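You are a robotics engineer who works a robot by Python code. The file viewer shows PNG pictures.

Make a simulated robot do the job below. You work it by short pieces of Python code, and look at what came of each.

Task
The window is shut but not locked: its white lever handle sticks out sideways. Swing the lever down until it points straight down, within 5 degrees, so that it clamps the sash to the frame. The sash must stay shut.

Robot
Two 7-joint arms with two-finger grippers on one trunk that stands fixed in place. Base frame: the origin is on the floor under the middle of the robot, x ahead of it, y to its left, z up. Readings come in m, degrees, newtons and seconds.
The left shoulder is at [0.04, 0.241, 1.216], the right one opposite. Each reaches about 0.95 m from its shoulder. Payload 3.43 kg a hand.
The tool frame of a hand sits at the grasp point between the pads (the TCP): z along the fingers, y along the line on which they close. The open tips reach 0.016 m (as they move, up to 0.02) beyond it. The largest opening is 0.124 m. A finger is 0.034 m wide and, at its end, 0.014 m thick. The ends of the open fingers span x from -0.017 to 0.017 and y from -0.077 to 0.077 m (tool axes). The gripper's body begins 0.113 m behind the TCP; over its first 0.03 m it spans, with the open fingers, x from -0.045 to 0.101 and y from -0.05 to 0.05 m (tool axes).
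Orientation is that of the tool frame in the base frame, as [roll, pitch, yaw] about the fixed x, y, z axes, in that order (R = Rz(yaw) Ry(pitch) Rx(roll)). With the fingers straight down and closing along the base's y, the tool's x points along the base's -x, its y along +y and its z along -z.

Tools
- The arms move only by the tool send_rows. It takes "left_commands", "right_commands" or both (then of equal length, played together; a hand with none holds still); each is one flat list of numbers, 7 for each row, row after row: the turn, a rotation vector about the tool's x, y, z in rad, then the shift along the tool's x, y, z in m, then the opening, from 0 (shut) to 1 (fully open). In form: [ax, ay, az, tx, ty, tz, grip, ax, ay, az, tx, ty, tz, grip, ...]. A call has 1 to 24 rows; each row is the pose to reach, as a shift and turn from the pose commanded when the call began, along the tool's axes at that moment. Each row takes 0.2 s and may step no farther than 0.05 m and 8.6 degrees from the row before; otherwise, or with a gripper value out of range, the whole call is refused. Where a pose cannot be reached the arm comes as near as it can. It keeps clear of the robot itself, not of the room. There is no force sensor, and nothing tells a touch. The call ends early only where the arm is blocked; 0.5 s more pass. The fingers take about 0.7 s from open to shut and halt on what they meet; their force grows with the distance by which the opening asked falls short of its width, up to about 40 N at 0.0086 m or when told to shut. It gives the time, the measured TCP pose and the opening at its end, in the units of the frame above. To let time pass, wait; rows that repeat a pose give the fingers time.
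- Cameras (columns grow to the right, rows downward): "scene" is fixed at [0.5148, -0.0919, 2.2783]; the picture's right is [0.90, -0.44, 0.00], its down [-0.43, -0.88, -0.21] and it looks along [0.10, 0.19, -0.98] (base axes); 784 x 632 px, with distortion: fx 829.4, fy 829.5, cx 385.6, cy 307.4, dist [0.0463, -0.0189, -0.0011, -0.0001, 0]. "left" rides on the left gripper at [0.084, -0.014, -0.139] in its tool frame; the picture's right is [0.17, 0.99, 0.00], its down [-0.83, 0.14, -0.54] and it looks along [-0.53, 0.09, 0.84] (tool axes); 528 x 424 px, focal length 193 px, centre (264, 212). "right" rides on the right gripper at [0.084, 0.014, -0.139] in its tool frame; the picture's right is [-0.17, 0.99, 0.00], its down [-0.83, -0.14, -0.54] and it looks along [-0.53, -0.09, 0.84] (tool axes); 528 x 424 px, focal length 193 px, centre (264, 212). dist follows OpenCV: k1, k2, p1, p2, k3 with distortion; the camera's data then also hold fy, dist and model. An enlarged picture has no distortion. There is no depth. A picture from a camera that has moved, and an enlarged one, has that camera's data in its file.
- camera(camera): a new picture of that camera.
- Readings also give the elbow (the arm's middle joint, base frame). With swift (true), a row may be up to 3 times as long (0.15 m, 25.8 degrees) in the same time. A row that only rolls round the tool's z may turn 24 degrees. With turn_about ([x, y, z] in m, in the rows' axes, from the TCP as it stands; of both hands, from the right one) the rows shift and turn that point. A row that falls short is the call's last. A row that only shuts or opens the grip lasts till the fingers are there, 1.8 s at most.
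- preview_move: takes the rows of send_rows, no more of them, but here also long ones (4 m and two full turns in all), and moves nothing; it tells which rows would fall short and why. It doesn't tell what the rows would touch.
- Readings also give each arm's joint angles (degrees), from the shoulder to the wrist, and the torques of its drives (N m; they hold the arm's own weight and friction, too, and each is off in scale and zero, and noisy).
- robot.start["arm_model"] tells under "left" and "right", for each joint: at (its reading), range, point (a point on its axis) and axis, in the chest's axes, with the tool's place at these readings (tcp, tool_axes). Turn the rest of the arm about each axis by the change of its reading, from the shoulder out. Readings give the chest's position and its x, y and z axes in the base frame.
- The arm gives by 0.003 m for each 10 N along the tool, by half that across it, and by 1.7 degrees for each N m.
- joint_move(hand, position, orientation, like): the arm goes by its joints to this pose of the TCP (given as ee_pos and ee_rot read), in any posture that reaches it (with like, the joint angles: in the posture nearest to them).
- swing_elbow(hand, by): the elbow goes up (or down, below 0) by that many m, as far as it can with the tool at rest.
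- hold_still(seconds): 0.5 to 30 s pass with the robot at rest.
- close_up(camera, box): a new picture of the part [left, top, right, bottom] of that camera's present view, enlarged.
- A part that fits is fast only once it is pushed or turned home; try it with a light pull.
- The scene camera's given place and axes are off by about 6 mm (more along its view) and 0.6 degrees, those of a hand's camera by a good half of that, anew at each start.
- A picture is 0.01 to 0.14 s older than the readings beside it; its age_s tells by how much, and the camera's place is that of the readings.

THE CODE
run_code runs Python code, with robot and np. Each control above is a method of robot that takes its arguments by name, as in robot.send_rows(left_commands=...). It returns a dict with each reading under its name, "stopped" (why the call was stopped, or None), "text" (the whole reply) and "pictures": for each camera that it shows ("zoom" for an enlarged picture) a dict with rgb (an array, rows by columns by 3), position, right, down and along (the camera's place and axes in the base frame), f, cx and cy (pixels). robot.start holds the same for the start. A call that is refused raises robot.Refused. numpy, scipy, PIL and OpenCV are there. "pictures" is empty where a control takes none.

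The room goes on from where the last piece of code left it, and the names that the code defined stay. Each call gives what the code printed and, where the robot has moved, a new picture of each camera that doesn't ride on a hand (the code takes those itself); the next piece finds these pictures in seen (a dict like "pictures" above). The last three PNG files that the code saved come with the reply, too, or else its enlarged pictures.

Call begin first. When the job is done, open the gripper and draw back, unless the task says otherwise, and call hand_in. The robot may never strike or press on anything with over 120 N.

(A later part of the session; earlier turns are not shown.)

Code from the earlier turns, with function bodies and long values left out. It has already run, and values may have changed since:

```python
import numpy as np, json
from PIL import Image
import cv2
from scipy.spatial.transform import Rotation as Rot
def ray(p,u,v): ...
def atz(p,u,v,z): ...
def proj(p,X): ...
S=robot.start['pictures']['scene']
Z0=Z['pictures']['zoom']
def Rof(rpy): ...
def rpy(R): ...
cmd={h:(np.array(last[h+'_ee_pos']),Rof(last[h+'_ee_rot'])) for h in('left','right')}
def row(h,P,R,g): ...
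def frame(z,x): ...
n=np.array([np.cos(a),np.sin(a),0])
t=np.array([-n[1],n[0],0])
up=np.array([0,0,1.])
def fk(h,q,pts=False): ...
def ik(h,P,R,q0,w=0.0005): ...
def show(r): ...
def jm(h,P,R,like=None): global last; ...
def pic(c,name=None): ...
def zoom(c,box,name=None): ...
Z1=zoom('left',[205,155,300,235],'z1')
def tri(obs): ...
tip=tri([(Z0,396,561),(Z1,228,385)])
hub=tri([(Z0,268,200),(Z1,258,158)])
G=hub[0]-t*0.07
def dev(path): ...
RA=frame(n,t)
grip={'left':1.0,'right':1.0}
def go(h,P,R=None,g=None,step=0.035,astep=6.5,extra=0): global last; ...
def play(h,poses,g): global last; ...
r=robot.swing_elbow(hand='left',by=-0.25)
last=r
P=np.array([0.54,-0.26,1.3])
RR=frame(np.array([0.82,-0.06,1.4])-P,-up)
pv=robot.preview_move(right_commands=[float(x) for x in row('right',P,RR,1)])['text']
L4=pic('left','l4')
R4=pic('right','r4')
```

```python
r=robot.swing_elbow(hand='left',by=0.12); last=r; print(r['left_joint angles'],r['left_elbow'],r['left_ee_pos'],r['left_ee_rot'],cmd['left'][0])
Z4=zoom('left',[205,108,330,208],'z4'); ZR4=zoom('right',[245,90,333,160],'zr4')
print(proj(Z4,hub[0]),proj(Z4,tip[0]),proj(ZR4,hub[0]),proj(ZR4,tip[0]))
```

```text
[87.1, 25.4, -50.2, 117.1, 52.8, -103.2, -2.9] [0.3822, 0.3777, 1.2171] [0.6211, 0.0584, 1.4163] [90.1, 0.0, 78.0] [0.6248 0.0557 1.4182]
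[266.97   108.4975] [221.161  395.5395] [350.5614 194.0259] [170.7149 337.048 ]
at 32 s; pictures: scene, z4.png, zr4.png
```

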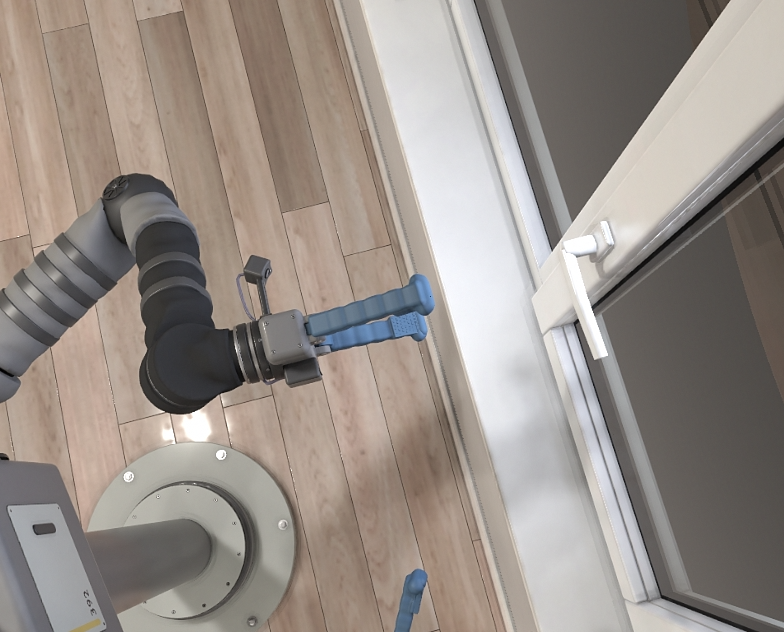

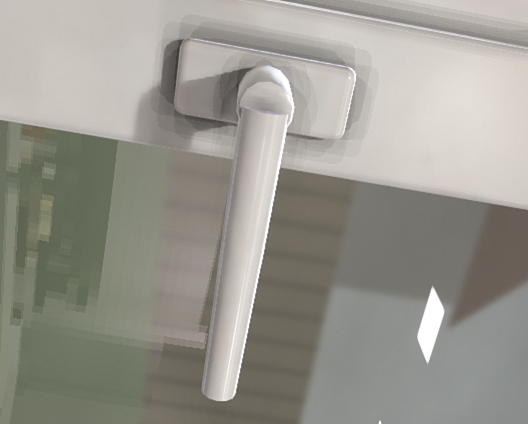

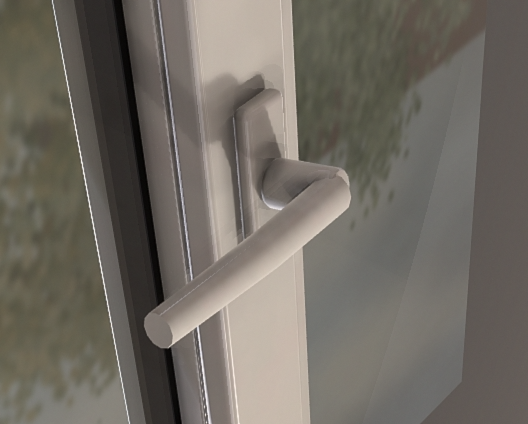

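```python
c1=tri([(Z4,183,39),(Z1,189,85)]); 
c2=tri([(Z4,355,68),(Z1,343,108),(Z0,394,107)])
c3=tri([(Z4,343,138),(Z1,335,165),(Z0,421,186),(ZR4,244,112)])
c4=tri([(Z4,175,111),(Z1,184,143),(ZR4,256,240)])
for c in (c1,c2,c3,c4): print(c)
tp=tri([(ZR4,158,330),(Z0,396,561),(Z4,219,392),(Z1,228,384)]);print('tip',tp)
hb=tri([(ZR4,343,190),(Z0,268,200),(Z4,265,104),(Z1,258,158)]);print('hub',hb)
# rosette centre on its face plane
def onplane(p,u,v,X,nn):
    o,d=ray(p,u,v); return o+d*((X-o)@nn)/(d@nn)
Xr=(c2[0]+c3[0])/2
for nm,p,cs in (('Z4',Z4,[(183,39),(355,68),(343,138),(175,111)]),('Z1',Z1,[(189,85),(343,108),(335,165),(184,143)])):
    Q=np.array([onplane(p,*c,Xr,n) for c in cs]); print(nm,Q,Q.mean(0),'t',Q.mean(0)@t)
print('n-coords: rosette',Xr@n,'tip',tp[0]@n,'hub',hb[0]@n,'t: tip',tp[0]@t,'hub',hb[0]@t)
# wall direction from long horizontal edges in the scene picture
for nm,a_,b_,z in (('sill edge',(361,0),(535,632),1.0),('floor',(327,0),(499,632),0)):
    d=atz(S,*a_,z)-atz(S,*b_,z); print(nm,np.degrees(np.arctan2(d[0],d[1])))
d=hb[0]-tp[0];print(np.degrees(np.arctan2(d[0],d[1])))
```

```text
(array([0.8346, 0.0559, 1.3837]), [0.0002, 0.0002])
(array([0.8366, 0.0551, 1.4519]), [0.0012, 0.0007, 0.0014])
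(array([0.8401, 0.0315, 1.433 ]), [0.0214, 0.0227, 0.0021, 0.0439])
(array([0.8213, 0.0247, 1.3983]), [0.0165, 0.0158, 0.0323])
tip (array([ 0.778 , -0.0717,  1.4181]), [0.0026, 0.0021, 0.0008, 0.0017])
hub (array([0.7991, 0.0499, 1.4173]), [0.0018, 0.0015, 0.0011, 0.0012])
Z4 [[0.8406 0.0539 1.3832]
 [0.8408 0.0549 1.4523]
 [0.8353 0.0284 1.4537]
 [0.8351 0.0274 1.3832]] [0.8379 0.0411 1.4181] t 0.2116120250855649
Z1 [[0.8402 0.0522 1.3834]
 [0.8404 0.0529 1.4529]
 [0.8346 0.0252 1.4541]
 [0.8345 0.0246 1.3838]] [0.8374 0.0387 1.4185] t 0.20913869411570263
n-coords: rosette 0.8118187405607504 tip 0.7762179769620968 hub 0.7720351013649496 t: tip 0.08890005219662156 hub 0.21224178565028576
sill edge 12.076182461689875
floor 11.756377189846459
9.857678469988322
at 32 s; pictures: none, as the robot has not moved
```

```python
def sync(h):
    cmd[h]=(np.array(last[h+'_ee_pos']),Rof(last[h+'_ee_rot']))
sync('left')
PIV=n*0.776+t*0.2112+up*1.418
RG=0.085
G=PIV-t*RG
go('left',G-n*0.05,RA,g=0.5,step=0.025,extra=2)
L5=pic('left','l5');Z5=zoom('left',[180,80,350,260],'z5')
print(proj(Z5,PIV),proj(Z5,tp[0]),proj(Z5,G))
rr=row('left',G,RA,0.5)
for th in (15,30,45,60,75,90,95):
    Rr=Rot.from_rotvec(n*np.radians(th)).as_matrix()
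    rr+=row('left',PIV+Rr@(G-PIV),Rr@RA,0.5)
print(robot.preview_move(left_commands=[float(x) for x in rr])['text'])
```

```text
left [0.7391, -0.0277, 1.4204] [90.0, 0.1, 78.3] gap 0.0626 err [ 0.0026 -0.0028  0.0024] q [91.0, 11.1, -57.1, 87.6, 37.4, -82.0, -12.1] tau [20.69, -0.11, 8.59, 1.14, -0.98, 0.34, -0.12]
[296.6277  14.0718] [244.7844 309.1127] [256.8345 239.4134]
every row is in reach
at 33 s; pictures: scene, l5.png, z5.png
```

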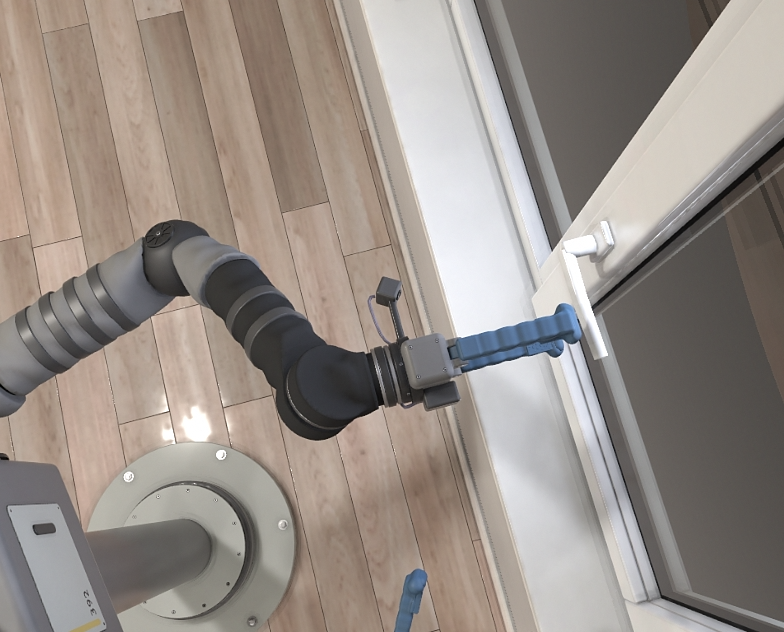

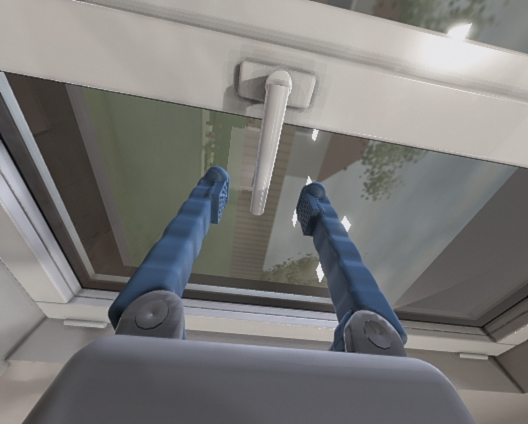

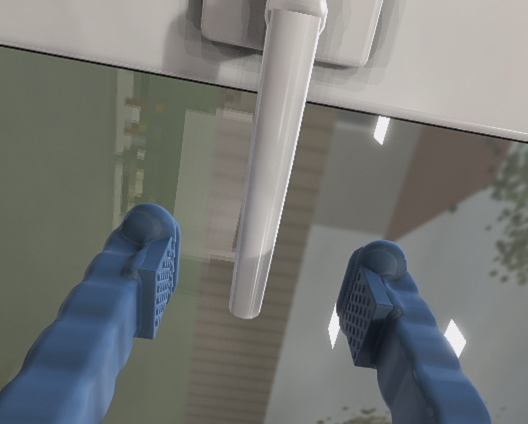

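```python
sync('left')
go('left',G-n*0.02,RA,step=0.015,extra=1)
go('left',G,RA,step=0.01,extra=2)
L6=pic('left','l6');Z6=zoom('left',[180,60,380,260],'z6');ZR6=zoom('right',[235,80,360,180],'zr6')
print(G,proj(Z6,PIV),proj(Z6,tp[0]),proj(Z6,G))
```

```text
left [0.7662, -0.0308, 1.4183] [90.0, 0.1, 78.2] gap 0.0626 err [0.0004 0.0003 0.0003] q [92.3, 10.1, -59.1, 81.1, 35.6, -75.5, -14.0] tau [21.79, 0.16, 8.45, 1.31, -0.97, 0.38, -0.14]
left [0.7866, -0.0355, 1.4165] [90.0, 0.1, 78.2] gap 0.0626 err [ 0.0012 -0.0003 -0.0015] q [93.0, 8.5, -59.8, 75.9, 34.2, -71.1, -15.8] tau [22.35, -0.03, 8.43, 1.55, -0.92, 0.44, -0.13]
[ 0.7854 -0.0352  1.418 ] [275.4594  64.5657] [213.8155 382.2404] [227.1561 312.4242]
at 35 s; pictures: scene, l6.png, z6.png, zr6.png
```

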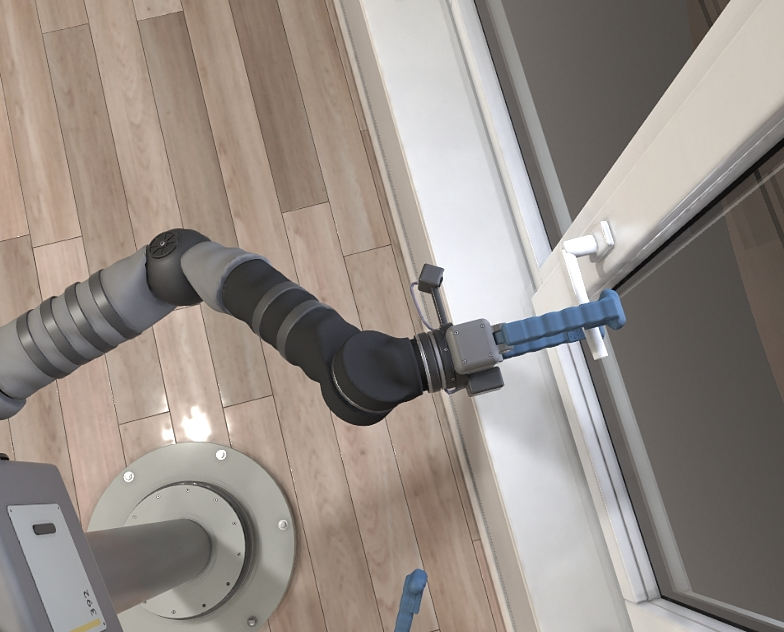

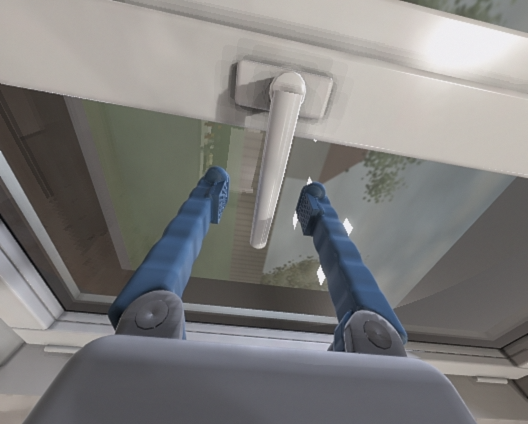

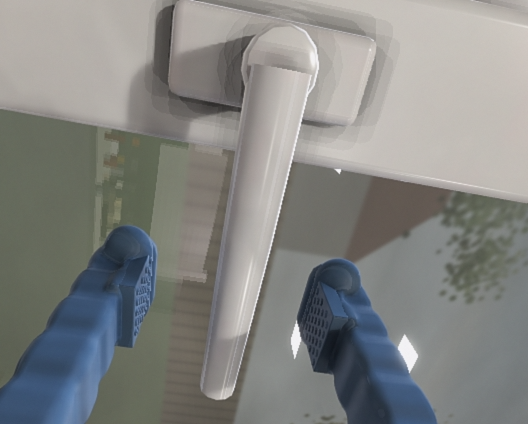

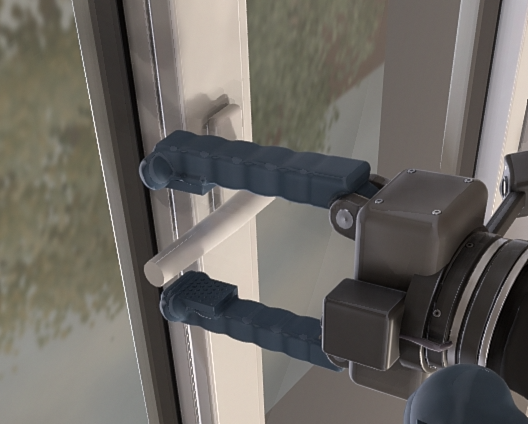

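```python
G2=G+up*0.001-n*0.001
go('left',G2,RA,g=0.5)
go('left',G2,RA,g=0.0,extra=3)
r=robot.hold_still(seconds=0.5);last=r;print(r['left_finger_gap'],r['left_ee_pos'],r['left_joint torques'])
PV=PIV-n*0.001+up*0.0005
def arc(th):
    Rr=Rot.from_rotvec(n*np.radians(th)).as_matrix()
    return PV+Rr@(G2-PV),Rr@RA
def ang(r):
    d=np.array(r['left_ee_pos'])-PV; x=Rof(r['left_ee_rot'])[:,0]
    return np.degrees(np.arctan2(-d@up,-d@t)),np.degrees(np.arctan2(x@up,x@t)),np.hypot(d@up,d@t),d@n
r=play('left',[arc(a) for a in (3,6,9,12,15,18,20,20)],0.0);print(ang(r))
L7=pic('left','l7');ZR7=zoom('right',[235,70,360,170],'zr7')
```

```text
left [0.7868, -0.0332, 1.4175] [89.9, 0.0, 78.2] gap 0.0626 err [ 0.0024  0.0018 -0.0015] q [93.1, 8.5, -59.8, 75.8, 34.2, -71.1, -15.9] tau [22.35, -0.16, 8.74, 1.55, -0.74, 0.36, -0.13]
left [0.7867, -0.0333, 1.4175] [89.9, 0.0, 78.2] gap 0.0068 err [ 0.0023  0.0017 -0.0015] q [93.1, 8.5, -59.8, 76.0, 34.2, -71.1, -15.9] tau [23.88, 0.82, 9.68, 2.46, -1.35, 0.3, -0.09]
0.0068 [0.7866, -0.0333, 1.4175] [24.47, 0.89, 9.93, 2.4, -1.59, 0.34, -0.08]
left [0.7843, -0.031, 1.4024] [89.1, -17.2, 78.1] gap 0.0091 err [-0.0011 -0.0009  0.0125] q [94.2, 11.6, -65.6, 78.8, 33.8, -69.4, -27.6] tau [10.74, 3.3, 1.46, -1.8, 1.38, -2.08, -1.47]
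(np.float64(11.22048564013307), np.float64(17.20002465136395), np.float64(0.08274016032840785), np.float64(-0.0009349293871149465))
at 40 s; pictures: scene, l7.png, zr7.png
```

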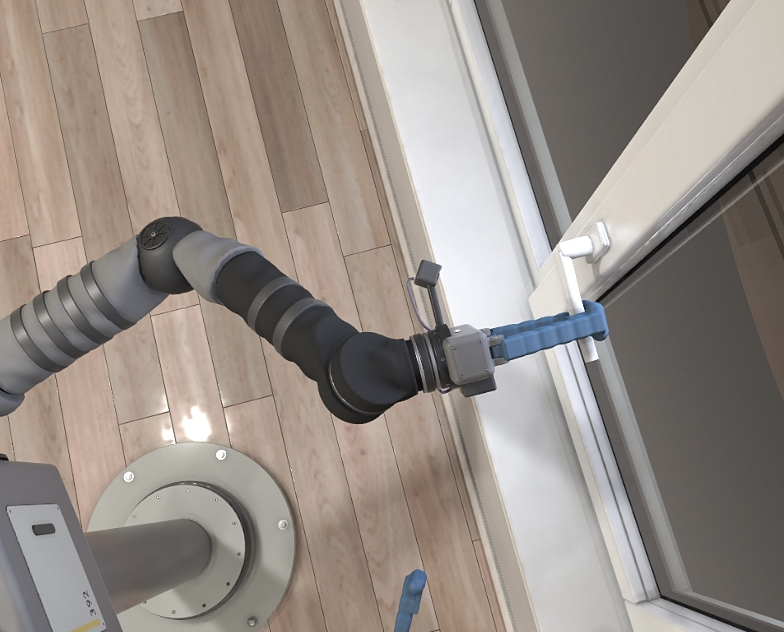

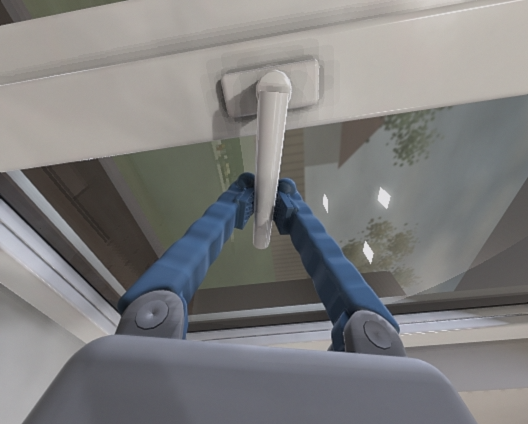

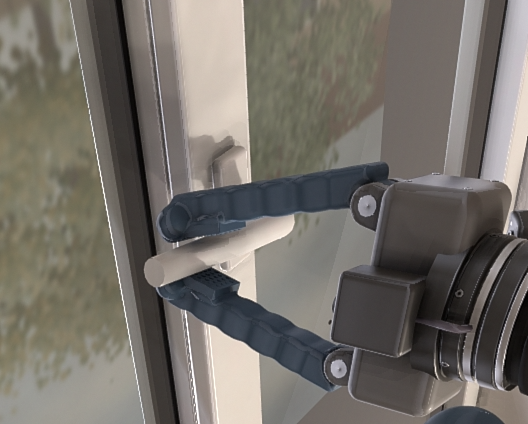

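```python
r=robot.hold_still(seconds=0.5);last=r;print(r['left_finger_gap'],r['left_ee_pos'],r['left_ee_rot'],r['left_joint torques'],ang(r))
Z7=zoom('scene',[520,190,680,380],'zs7')
Image.fromarray(np.hstack([Z0['rgb'][:,100:560],Z7['rgb'][:,100:560]])).save('cmp.png')
ZL7=zoom('left',[180,50,380,260],'zl7')
def shift(A,B,box):
    x0,y0,x1,y1=box;g=lambda I:cv2.cvtColor(I,cv2.COLOR_RGB2GRAY).astype(np.float32)
    T=g(A)[y0:y1,x0:x1];m=cv2.matchTemplate(g(B)[y0-40:y1+40,x0-40:x1+40],T,cv2.TM_CCOEFF_NORMED)
    _,v,_,l=cv2.minMaxLoc(m);return l[0]-40,l[1]-40,round(v,2)
print(shift(Z0['rgb'],Z7['rgb'],(380,95,450,200)))
def wrench(r,tau0=None):
    q=np.array(r['left_joint angles']);T,RT,P=fk('left',q,True);J=np.zeros((6,7))
    for i in range(7):
        dq=q.copy();dq[i]+=0.01;T2,R2=fk('left',dq)
        J[:3,i]=(T2-T)/np.radians(0.01);J[3:,i]=Rot.from_matrix(R2@RT.T).as_rotvec()/np.radians(0.01)
    w=np.linalg.lstsq(J.T,np.array(r['left_joint torques'])-tau0,rcond=None)[0]
    return np.array([w[:3]@n,w[:3]@t,w[2],w[3:]@n,w[3:]@t,w[5]]).round(1)
tau0=np.array([22.35,-0.1,8.6,1.55,-0.83,0.4,-0.13])
print('force n,t,z; moment n,t,z',wrench(r,tau0),wrench({'left_joint angles':[93.1,8.5,-59.8,76.0,34.2,-71.1,-15.9],'left_joint torques':[24.47,0.89,9.93,2.4,-1.59,0.34,-0.08]},tau0))
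```

```text
0.0091 [0.7843, -0.0309, 1.4022] [89.1, -17.4, 78.1] [10.3, 3.6, 1.38, -2.17, 1.35, -2.35, -1.47] (np.float64(11.369626506848402), np.float64(17.40002490210532), np.float64(0.08268334176026505), np.float64(-0.0009553789922991261))
(-14, 4, 0.95)
force n,t,z; moment n,t,z [ -1.7   4.9 -15.4   1.3   1.    0.4] [-4.3  2.   1.1 -0.1 -0.6 -0.1]
at 40 s; pictures: scene, zs7.png, cmp.png, zl7.png
```

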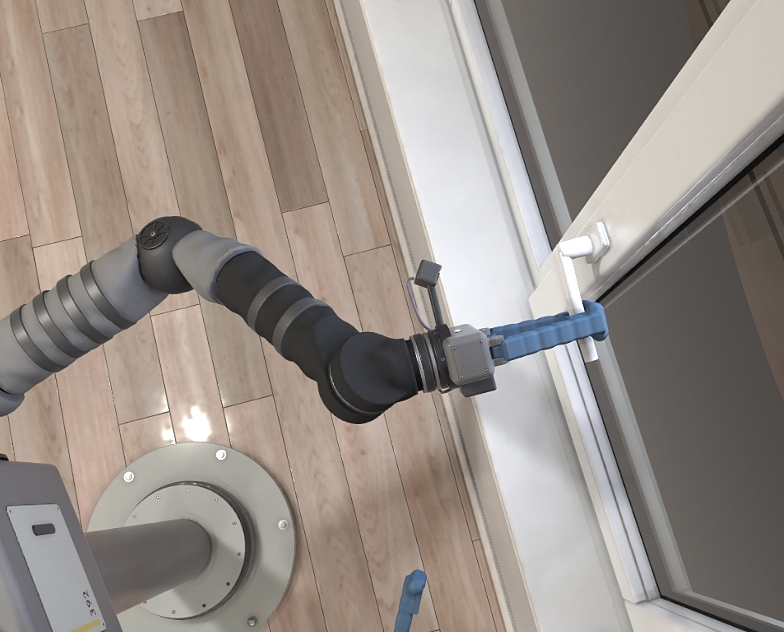

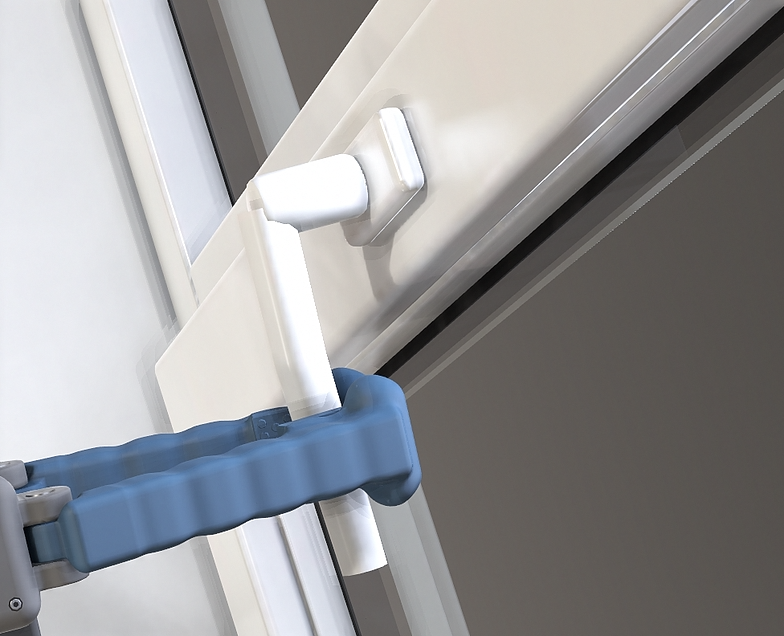

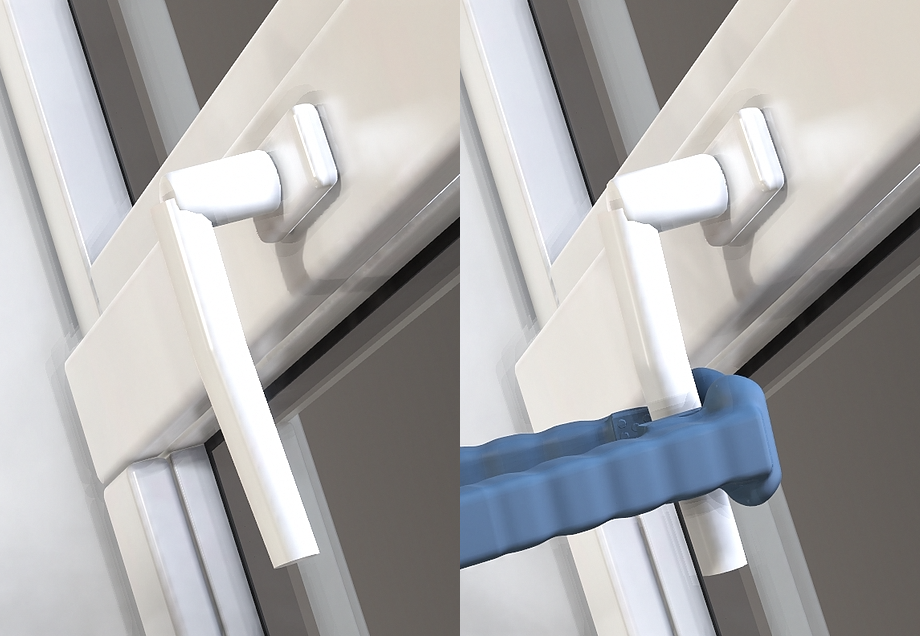

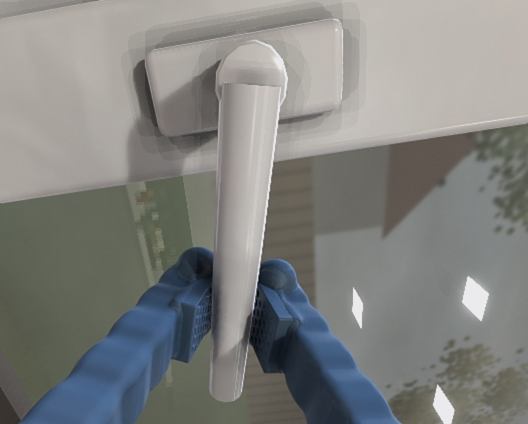

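```python
def arc(th,push=0.0,lead=0.0):
    Rr=Rot.from_rotvec(n*np.radians(th)).as_matrix(); R2=Rot.from_rotvec(n*np.radians(th-lead)).as_matrix()
    return PV+Rr@(G2-PV)+n*push,R2@RA
def sash(name=None):
    Zs=zoom('scene',[520,190,680,380],name); s=shift(Z0['rgb'],Zs['rgb'],(380,95,450,200))
    return s,round(-(s[0]*0.97-s[1]*0.25)/2783*870,1)
def status(r):
    print('ang',np.round(ang(r),4),'W',wrench(r,tau0),'sash open mm',sash())
r=play('left',[arc(16),arc(12),arc(10),arc(10)],0.0);status(r)
r=play('left',[arc(10,0.003),arc(10,0.006),arc(10,0.006)],0.0);status(r)
r=play('left',[arc(10,0.009),arc(10,0.009)],0.0);status(r)
sash('zs8');ZL8=zoom('left',[180,50,380,260],'zl8')
```

```text
left [0.787, -0.0312, 1.4022] [90.3, -11.6, 78.2] gap 0.0064 err [ 0.0023  0.0026 -0.002 ] q [93.4, 10.4, -63.5, 77.7, 34.4, -70.5, -24.2] tau [26.61, -0.12, 12.66, 2.18, -1.96, 1.09, 0.65]
ang [11.405  11.6     0.0824  0.0017] W [-0.1 -0.4  5.7 -1.2 -0.6  0.3] sash open mm ((-6, 2, 0.97), 2.0)
left [0.7872, -0.0326, 1.403] [90.0, -11.5, 77.9] gap 0.0064 err [-0.0033  0.0024 -0.0012] q [93.4, 10.2, -63.5, 77.0, 34.2, -69.8, -24.4] tau [28.69, -1.6, 13.23, 1.46, -2.69, 2.37, 0.61]
ang [10.6872 11.5002  0.0836  0.0022] W [12.6 -3.7 10.5 -1.1 -1.1 -0.1] sash open mm ((0, 0, 1.0), -0.0)
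left [0.7889, -0.0327, 1.4017] [90.0, -11.3, 78.1] gap 0.006 err [-0.0046  0.0029 -0.0025] q [93.4, 10.1, -63.5, 76.8, 34.0, -69.5, -24.3] tau [29.06, -1.66, 13.08, 0.29, -2.82, 2.52, 0.48]
ang [11.5947 11.3     0.0836  0.0039] W [19.7 -5.  13.  -0.9 -0.7  0. ] sash open mm ((0, 0, 1.0), -0.0)
at 42 s; pictures: scene, zs8.png, zl8.png
```

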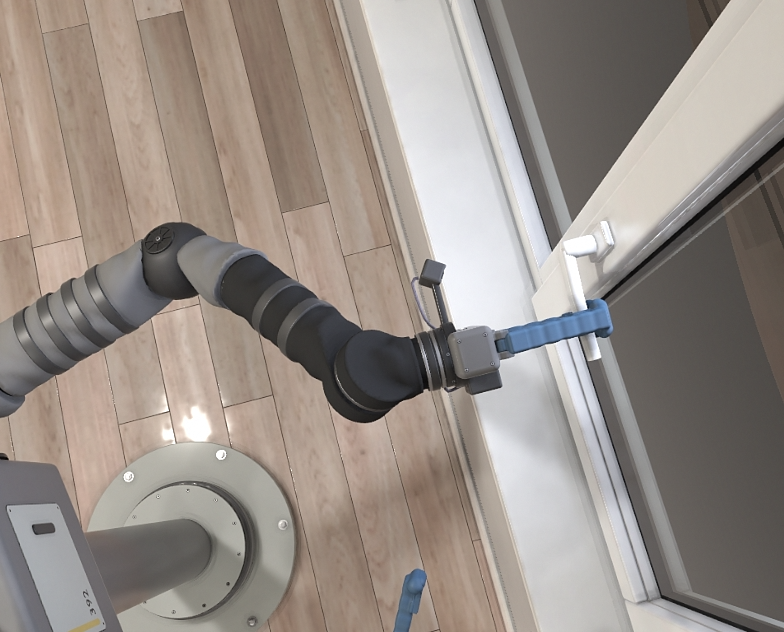

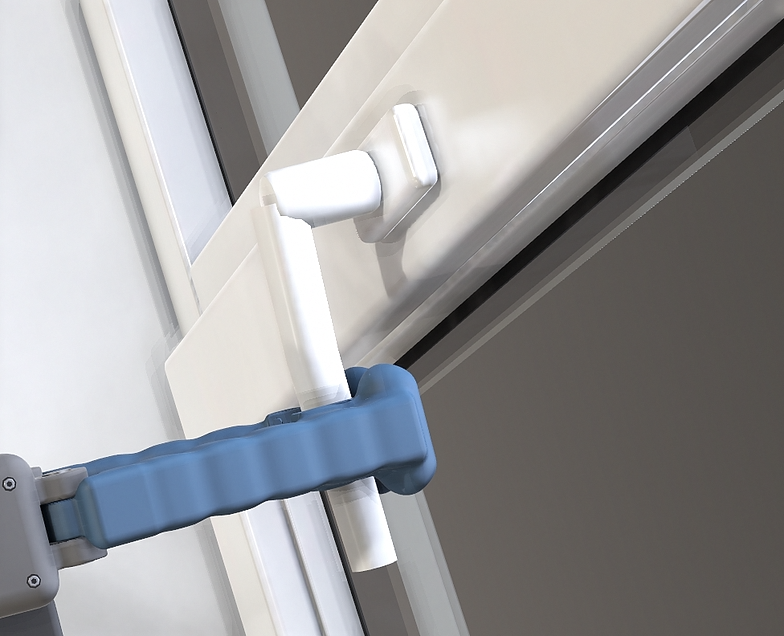

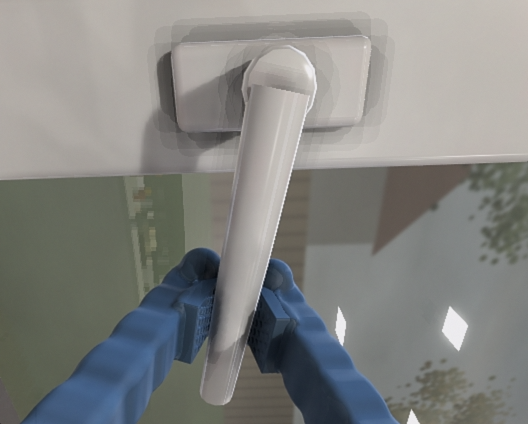

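```python
th=10
for tgt in (16,22,30):
    ths=list(np.linspace(th,tgt,4)[1:])+[tgt]
    r=play('left',[arc(a,0.0075) for a in ths],0.0);status(r);th=tgt
    if tgt-ang(r)[0]>10: print('lagging');break
ZL9=zoom('left',[180,50,380,260],'zl9')
```

```text
left [0.7897, -0.0321, 1.402] [89.4, -13.5, 78.2] gap 0.0053 err [-0.0027  0.0013  0.0064] q [93.5, 10.4, -64.2, 76.9, 33.2, -68.8, -25.7] tau [18.82, 1.06, 5.75, -0.31, -0.83, -0.39, -1.36]
ang [11.4957 13.5     0.0828  0.0046] W [ 5.4  1.2 -3.7  1.2 -0.  -0.3] sash open mm ((0, 0, 1.0), -0.0)
left [0.7904, -0.0323, 1.3997] [89.0, -18.7, 78.0] gap 0.0072 err [-0.0026 -0.0017  0.0126] q [94.8, 11.5, -67.1, 77.2, 33.4, -67.4, -28.9] tau [11.26, 2.21, 1.29, -1.43, 1.2, -1.8, -1.62]
ang [13.0384 18.7001  0.0833  0.0053] W [  0.4   3.2 -13.7   1.5   1.    0.2] sash open mm ((0, 0, 1.0), -0.0)
left [0.7907, -0.0279, 1.3895] [89.0, -27.1, 78.1] gap 0.0072 err [-0.0033 -0.0023  0.0131] q [95.4, 13.1, -70.1, 78.4, 33.4, -66.5, -34.7] tau [11.39, 5.53, 1.8, -3.41, 0.85, -2.64, -1.53]
ang [20.683  27.1     0.0821  0.0047] W [  1.9   6.7 -12.7   1.4   1.2   0.5] sash open mm ((0, 0, 1.0), -0.0)
at 46 s; pictures: scene, zl9.png
```

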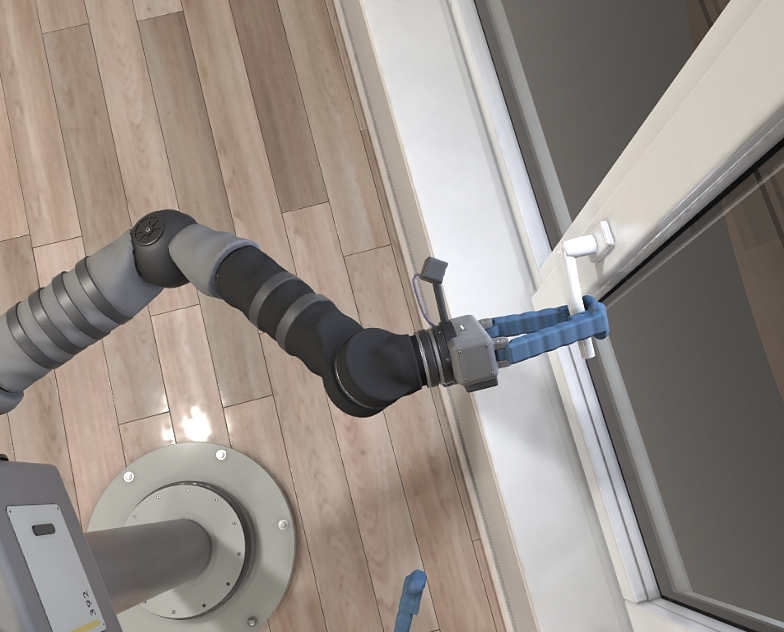

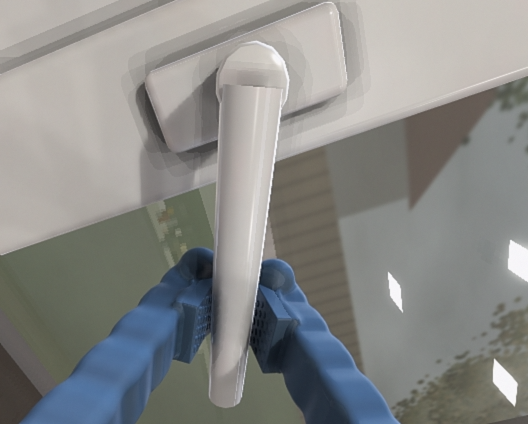

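```python
for tgt in (42,54,66,78):
    ths=list(np.linspace(th,tgt,5)[1:])+[tgt]
    r=play('left',[arc(a,0.009,2) for a in ths],0.0);status(r);th=tgt
    if tgt-ang(r)[0]>16 or sash()[1]>1: print('lagging');break
ZL10=zoom('left',[180,50,380,260],'zl10');ZR10=zoom('right',[235,50,360,150],'zr10')
```

```text
left [0.7917, -0.0225, 1.3751] [88.9, -37.9, 78.0] gap 0.0072 err [-0.0059 -0.0068  0.0131] q [96.3, 15.1, -73.9, 79.8, 33.0, -64.9, -42.1] tau [9.06, 9.18, 1.03, -7.2, 1.17, -3.59, -1.22]
ang [31.3198 37.9002  0.0835  0.0046] W [  9.5   9.4 -13.2   0.9   1.6   1.3] sash open mm ((0, 0, 1.0), -0.0)
left [0.7942, -0.012, 1.3641] [88.8, -49.4, 78.3] gap 0.0072 err [-0.0061 -0.0091  0.0141] q [97.7, 17.4, -78.1, 81.2, 32.6, -63.0, -50.5] tau [10.49, 11.27, 1.76, -8.36, 0.63, -3.95, -1.24]
ang [41.9443 49.4     0.0814  0.0049] W [ 11.4  11.8 -11.2   0.8   1.2   1.5] sash open mm ((0, 0, 1.0), -0.0)
left [0.7971, -0.0, 1.3532] [88.7, -61.8, 78.3] gap 0.0072 err [-0.0064 -0.0121  0.0121] q [99.5, 19.8, -82.6, 82.5, 32.5, -60.7, -59.7] tau [13.07, 13.65, 3.05, -11.09, -0.11, -4.88, -1.16]
ang [53.5699 61.8     0.0812  0.0053] W [17.6 13.1 -6.6  0.5  1.3  2.4] sash open mm ((0, 0, 1.0), -0.0)
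left [0.7999, 0.0149, 1.3445] [88.0, -73.6, 78.8] gap 0.007 err [-0.007  -0.0137  0.009 ] q [102.4, 22.0, -88.3, 83.5, 32.1, -58.1, -67.5] tau [14.36, 15.39, 3.1, -11.86, -0.38, -5.09, -1.15]
ang [65.9409 73.6009  0.081   0.0049] W [17.9 16.  -5.6  0.4  0.7  2.1] sash open mm ((0, 0, 0.99), -0.0)
at 51 s; pictures: scene, zl10.png, zr10.png
```

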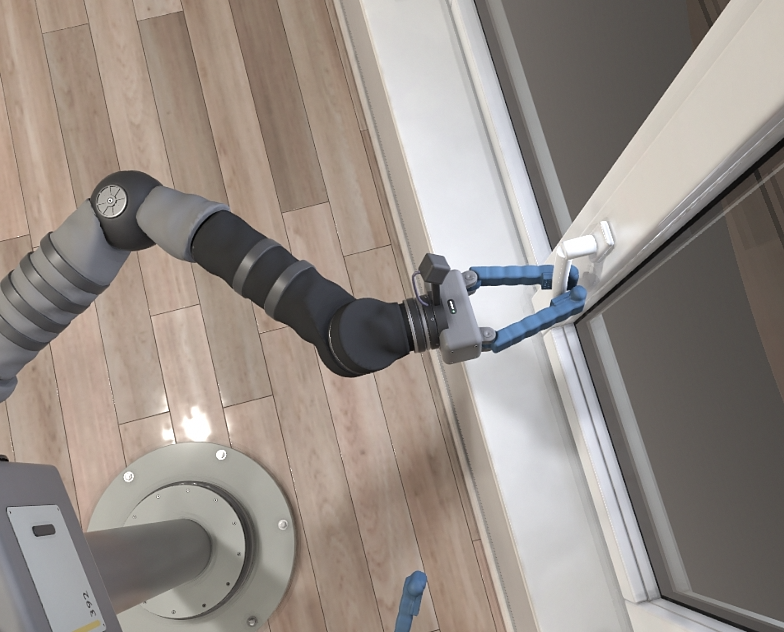

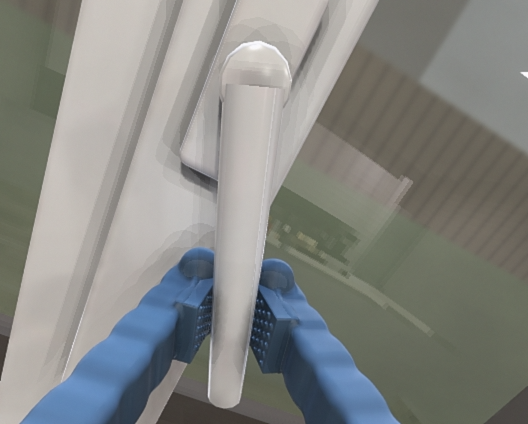

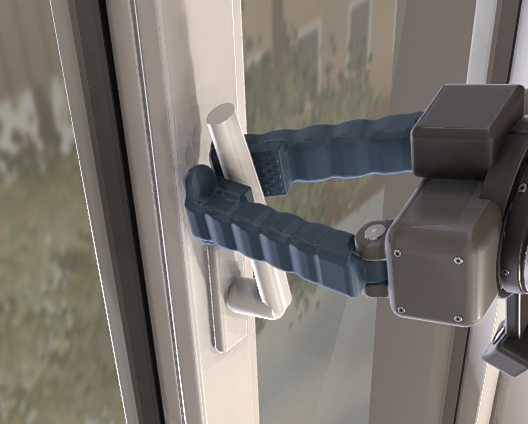

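```python
for tgt in (88,97):
    ths=list(np.linspace(th,tgt,5)[1:])+[tgt]
    r=play('left',[arc(a,0.008,2) for a in ths],0.0);status(r);th=tgt
    if tgt-ang(r)[0]>16 or sash()[1]>1: print('lagging');break
ZL11=zoom('left',[180,50,380,260],'zl11');ZR11=zoom('right',[235,50,360,150],'zr11')
```

```text
left [0.803, 0.0276, 1.3407] [88.5, -83.7, 78.5] gap 0.007 err [-0.0059 -0.0156  0.0071] q [104.7, 23.6, -92.1, 84.1, 32.4, -56.1, -75.5] tau [17.38, 16.35, 4.66, -13.0, -1.24, -5.44, -1.15]
ang [75.6019 83.7001  0.0803  0.0054] W [19.9 17.2 -2.   0.3  0.   2.1] sash open mm ((0, 0, 1.0), -0.0)
left [0.8053, 0.0391, 1.3394] [-89.8, -87.2, -103.3] gap 0.007 err [-0.0064 -0.0172  0.0053] q [106.9, 24.8, -95.6, 84.4, 32.3, -54.0, -82.7] tau [20.22, 15.93, 5.73, -13.98, -1.75, -5.75, -1.22]
ang [84.0488 92.799   0.0795  0.0053] W [23.5 16.2  2.3  0.4  0.2  2.6] sash open mm ((0, 0, 0.99), -0.0)
at 53 s; pictures: scene, zl11.png, zr11.png
```

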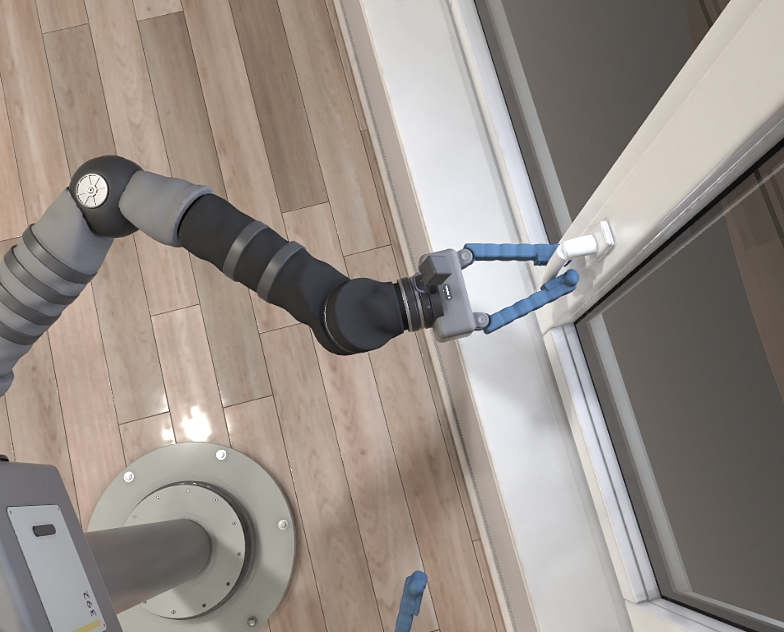

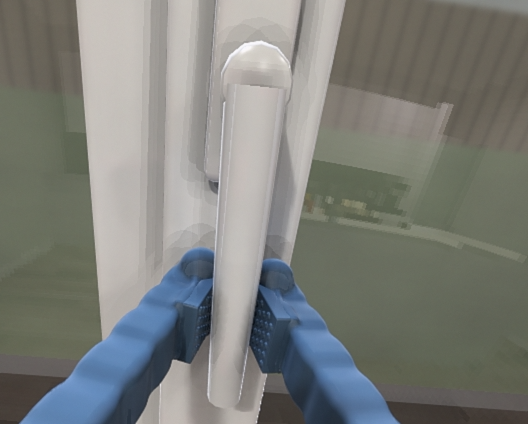

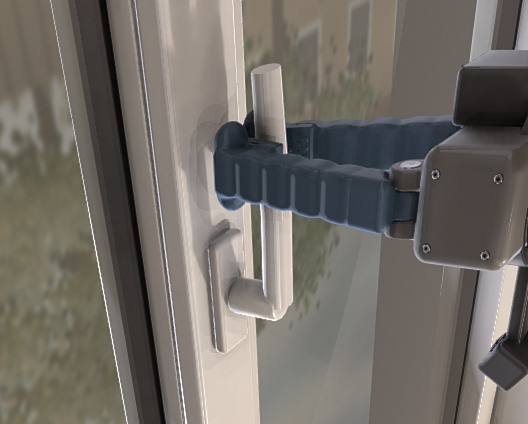

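```python
def lineang(p,a,b,nn):
    A=onplane(p,*a,n*nn,n);B=onplane(p,*b,n*nn,n);d=B-A
    return round(np.degrees(np.arctan2(-d@up,-d@t)),1),round(np.linalg.norm(d),4),round(A@t,4),round(A[2],4)
print('lever',lineang(ZL11,(255,86),(224,398),0.774))
print('sash edge',lineang(ZL11,(345,0),(294,255),0.815),'mullion',lineang(ZL11,(77,0),(102,335),0.83))
print('start',lineang(Z6,(279,68),(217,390),0.774))
print('tip',tri([(ZL11,224,398),(ZR11,265,68)]), 'pivot',PIV)
X=tri([(ZL11,224,398),(ZR11,265,68)])[0]-PIV;print(np.degrees(np.arctan2(-X@up,-X@t)))
```

```text
lever (np.float64(88.1), np.float64(0.1224), np.float64(0.2067), np.float64(1.4255))
sash edge (np.float64(89.1), np.float64(0.0943), np.float64(0.1765), np.float64(1.4539)) mullion (np.float64(90.0), np.float64(0.1512), np.float64(0.2727), np.float64(1.4443))
start (np.float64(-0.5), np.float64(0.124), np.float64(0.2105), np.float64(1.419))
tip (array([0.8033, 0.0396, 1.2975]), [0.0015, 0.0015]) pivot [0.8028 0.048  1.418 ]
86.10781142841934
at 53 s; pictures: none, as the robot has not moved
```

```python
r=play('left',[arc(a,0.007,2) for a in (98.3,99.5,99.5)],0.0);status(r)
r=play('left',[arc(97,0.006,2),arc(94,0.005,1.5),arc(91,0.005,0.5),arc(90,0.004,0),arc(90,0.004,0)],0.0);status(r)
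ZL12=zoom('left',[180,50,380,260],'zl12');ZR12=zoom('right',[235,50,360,150],'zr12')
```

```text
left [0.8073, 0.0432, 1.3408] [-88.7, -85.4, -104.3] gap 0.007 err [-0.0041 -0.0169  0.0062] q [107.3, 25.1, -96.2, 84.5, 32.0, -53.4, -84.1] tau [18.34, 17.3, 3.92, -14.14, -1.42, -6.41, -1.56]
ang [87.183  94.5956  0.0778  0.0064] W [20.9 18.1 -0.5  0.7  0.2  2.8] sash open mm ((0, 0, 0.99), -0.0)
left [0.8041, 0.0429, 1.3386] [-25.1, -89.8, -167.2] gap 0.0047 err [-0.0015 -0.004   0.0051] q [105.9, 24.8, -94.2, 84.7, 32.2, -55.7, -80.3] tau [18.64, 4.86, 7.68, -4.45, 0.09, -1.52, -0.16]
ang [86.5826 90.0833  0.08    0.0033] W [12.3  3.6 -1.  -0.8  0.5  1.7] sash open mm ((-4, 1, 0.98), 1.3)
at 56 s; pictures: scene, zl12.png, zr12.png
```

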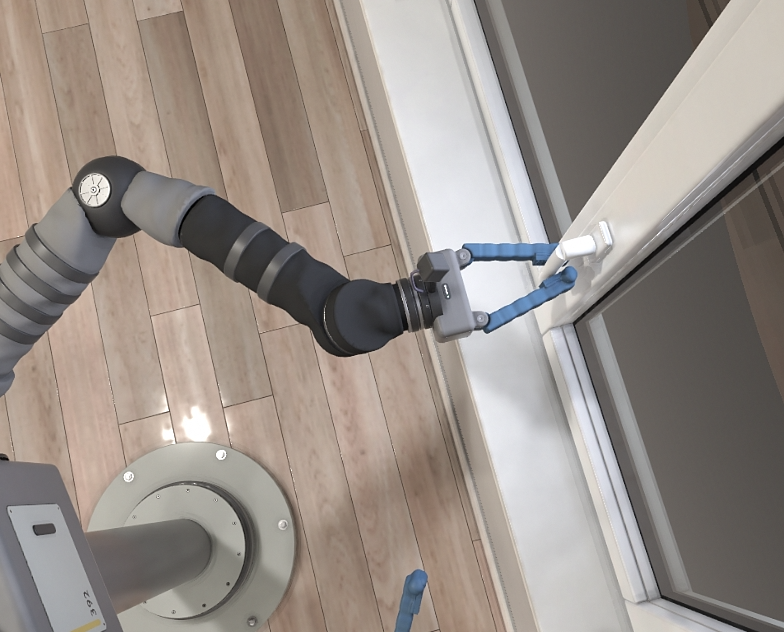

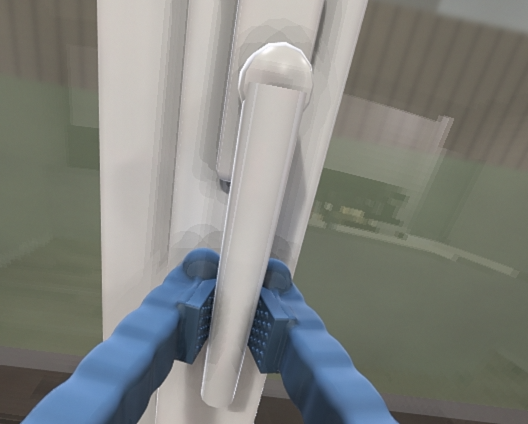

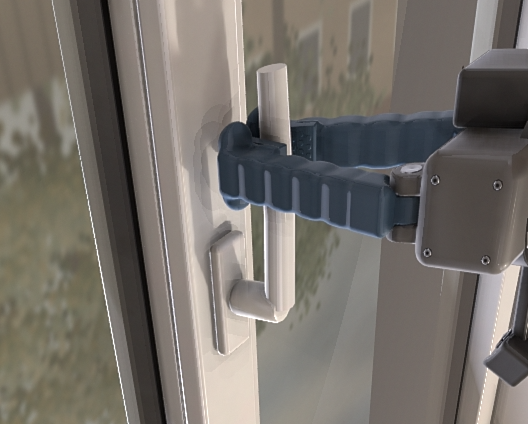

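```python
print('lever',lineang(ZL12,(278,86),(217,398),0.773),'sash edge',lineang(ZL12,(364,0),(294,255),0.815))
r=play('left',[arc(90,0.0075),arc(90,0.0075)],0.0);status(r)
r=play('left',[arc(90,0.0075)]*2,0.08);status(r)
r=play('left',[arc(90,0.0075)]*3,0.4);status(r)
ZL13=zoom('left',[180,50,380,260],'zl13')
```

```text
lever (np.float64(90.0), np.float64(0.1233), np.float64(0.2061), np.float64(1.4246)) sash edge (np.float64(90.4), np.float64(0.0955), np.float64(0.1777), np.float64(1.4546))
left [0.8061, 0.0434, 1.3395] [-11.5, -89.8, 179.2] gap 0.0047 err [-0.003  -0.0028  0.006 ] q [105.8, 24.6, -94.2, 84.2, 31.9, -55.2, -80.4] tau [17.1, 4.09, 7.16, -5.38, -0.08, -1.34, -0.03]
ang [87.1934 90.0382  0.0791  0.0052] W [19.4  2.1 -3.  -1.1 -0.4  1.8] sash open mm ((0, 0, 0.99), -0.0)
left [0.8104, 0.0448, 1.3352] [3.6, -89.6, 164.4] gap 0.0103 err [ 0.0013 -0.0014  0.0017] q [105.2, 24.5, -94.2, 83.7, 31.0, -55.1, -80.0] tau [21.0, 2.85, 9.75, -3.61, -0.96, -0.93, -0.04]
ang [88.8837 89.9735  0.0833  0.0091] W [13.6  1.1  0.6 -1.  -0.8  1.4] sash open mm ((-2, 0, 0.95), 0.6)
left [0.8113, 0.048, 1.3337] [-122.2, -89.8, -69.3] gap 0.0491 err [0.0022 0.0018 0.0002] q [105.4, 24.5, -94.3, 83.5, 31.8, -55.5, -80.3] tau [21.3, 0.19, 10.08, -1.94, -0.85, -0.2, -0.09]
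ang [91.1439 90.1687  0.0848  0.0093] W [13.5 -2.1  1.2 -0.9 -0.4  1.3] sash open mm ((-2, 0, 0.95), 0.6)
at 59 s; pictures: scene, zl13.png
```

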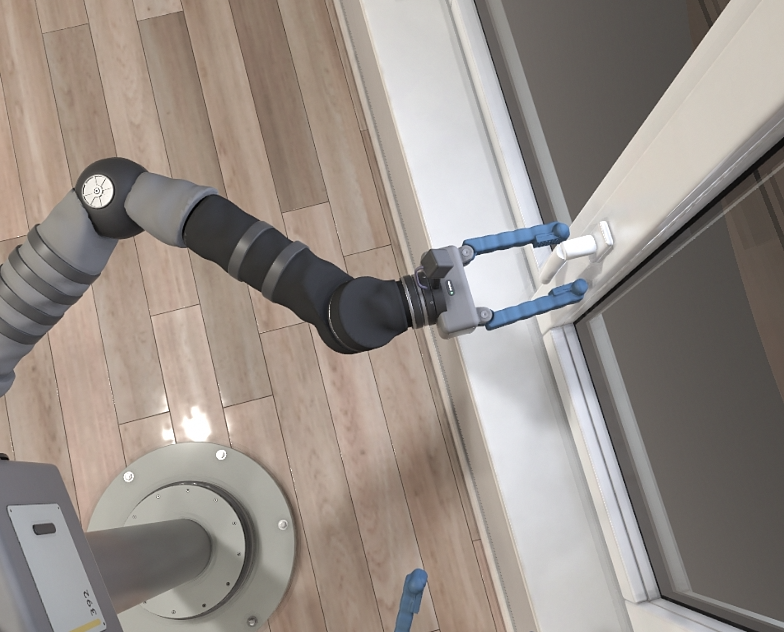

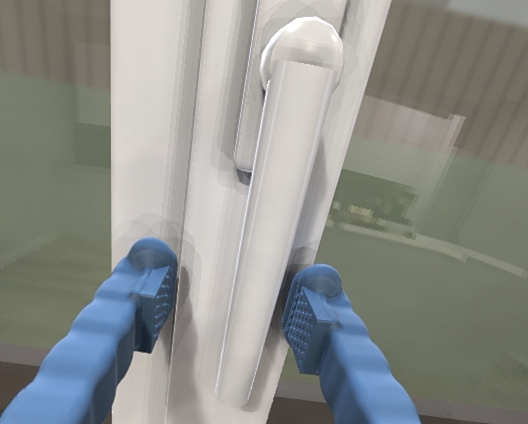

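```python
Pe,Re=cmd['left']
go('left',Pe-n*0.05,step=0.0125)
go('left',Pe-n*0.15+up*0.0,g=1.0,step=0.025,extra=2)
robot.hold_still(seconds=2)
print(sash('zs14'))
ZL14=zoom('left',[205,60,345,175],'zl14');ZR14=zoom('right',[235,50,360,150],'zr14')
print(proj(ZL14,PIV),proj(ZL14,PIV-up*0.122),proj(ZR14,PIV),proj(ZR14,PIV-up*0.122))
```

```text
left [0.7619, 0.0571, 1.3329] [-112.9, -90.0, -78.7] gap 0.0491 err [ 0.0018  0.0006 -0.0006] q [105.9, 29.9, -92.9, 96.0, 34.2, -64.1, -77.1] tau [20.56, 0.13, 10.56, -1.85, -0.87, -0.28, -0.03]
left [0.6633, 0.0766, 1.334] [-47.9, -89.9, -143.6] gap 0.124 err [ 0.0011 -0.0003  0.0005] q [108.1, 38.7, -91.1, 117.4, 40.9, -79.7, -70.2] tau [17.24, -0.42, 10.06, -2.21, -0.99, -0.42, -0.03]
((-2, 0, 0.95), 0.6)
[261.5936 116.0366] [206.9802 446.4072] [279.7955 302.1216] [274.7911  60.2143]
at 64 s; pictures: scene, zs14.png, zl14.png, zr14.png
```

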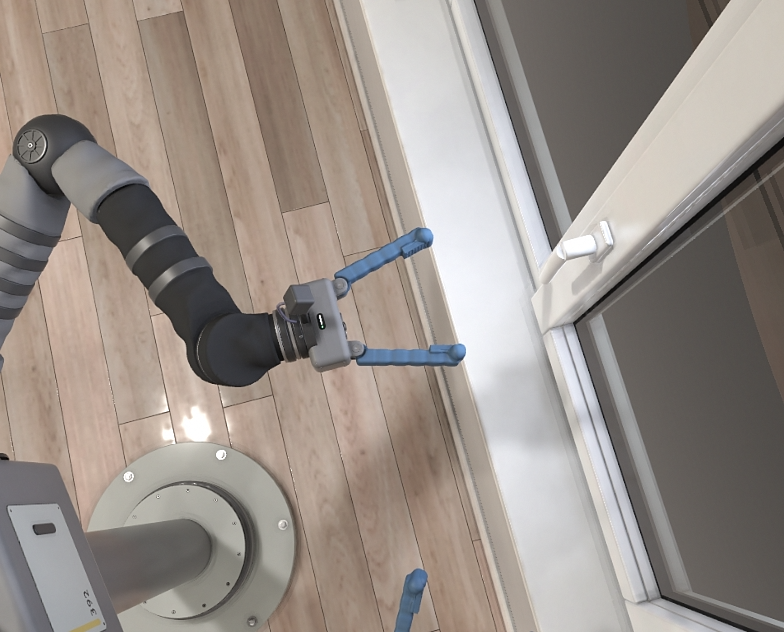

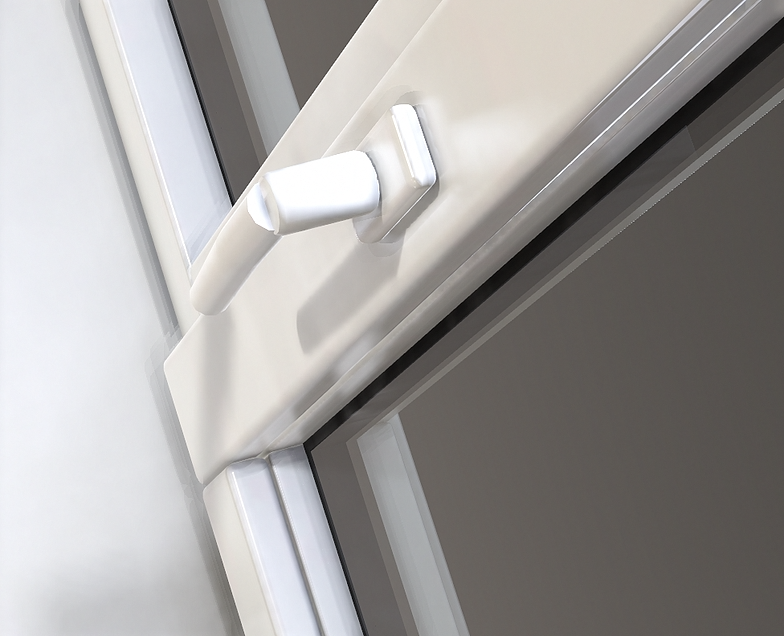

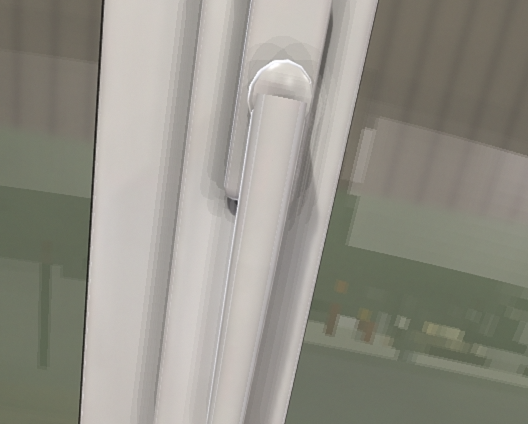

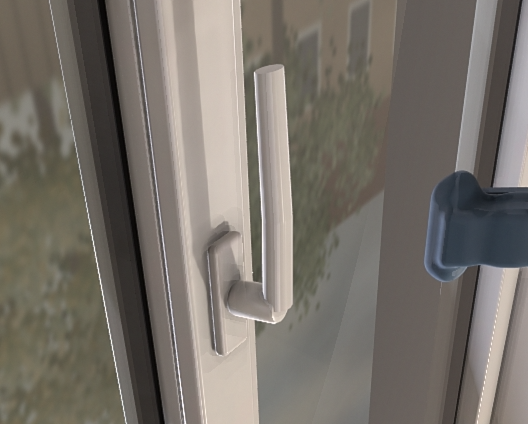

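```python
print('lever',lineang(ZL14,(281,96),(228,420),0.773),'sash edge',lineang(ZL14,(378,0),(284,422),0.815),'mullion',lineang(ZL14,(103,0),(80,422),0.83))
Z15=zoom('left',[190,60,360,200],'zl15')
A=tri([(seen['scene'] if False else zoom('scene',[520,190,680,380]),207,301),(ZR14,268,69)]);print(A)
X=A[0]-PIV;print(np.degrees(np.arctan2(-X@up,-X@t)))
print('lever at release',lineang(ZL13,(307,64),(233,398),0.773),lineang(ZL13,(391,0),(315,255),0.815))
```

```text
lever (np.float64(89.2), np.float64(0.1142), np.float64(0.2061), np.float64(1.4246)) sash edge (np.float64(90.0), np.float64(0.1617), np.float64(0.1752), np.float64(1.4594)) mullion (np.float64(89.7), np.float64(0.1693), np.float64(0.2748), np.float64(1.4444))
(array([0.8004, 0.0446, 1.298 ]), [0.0027, 0.0027])
88.17884887629998
lever at release (np.float64(89.9), np.float64(0.1238), np.float64(0.2054), np.float64(1.4252)) (np.float64(90.0), np.float64(0.0922), np.float64(0.1761), np.float64(1.4491))
at 64 s; pictures: zl15.png
```

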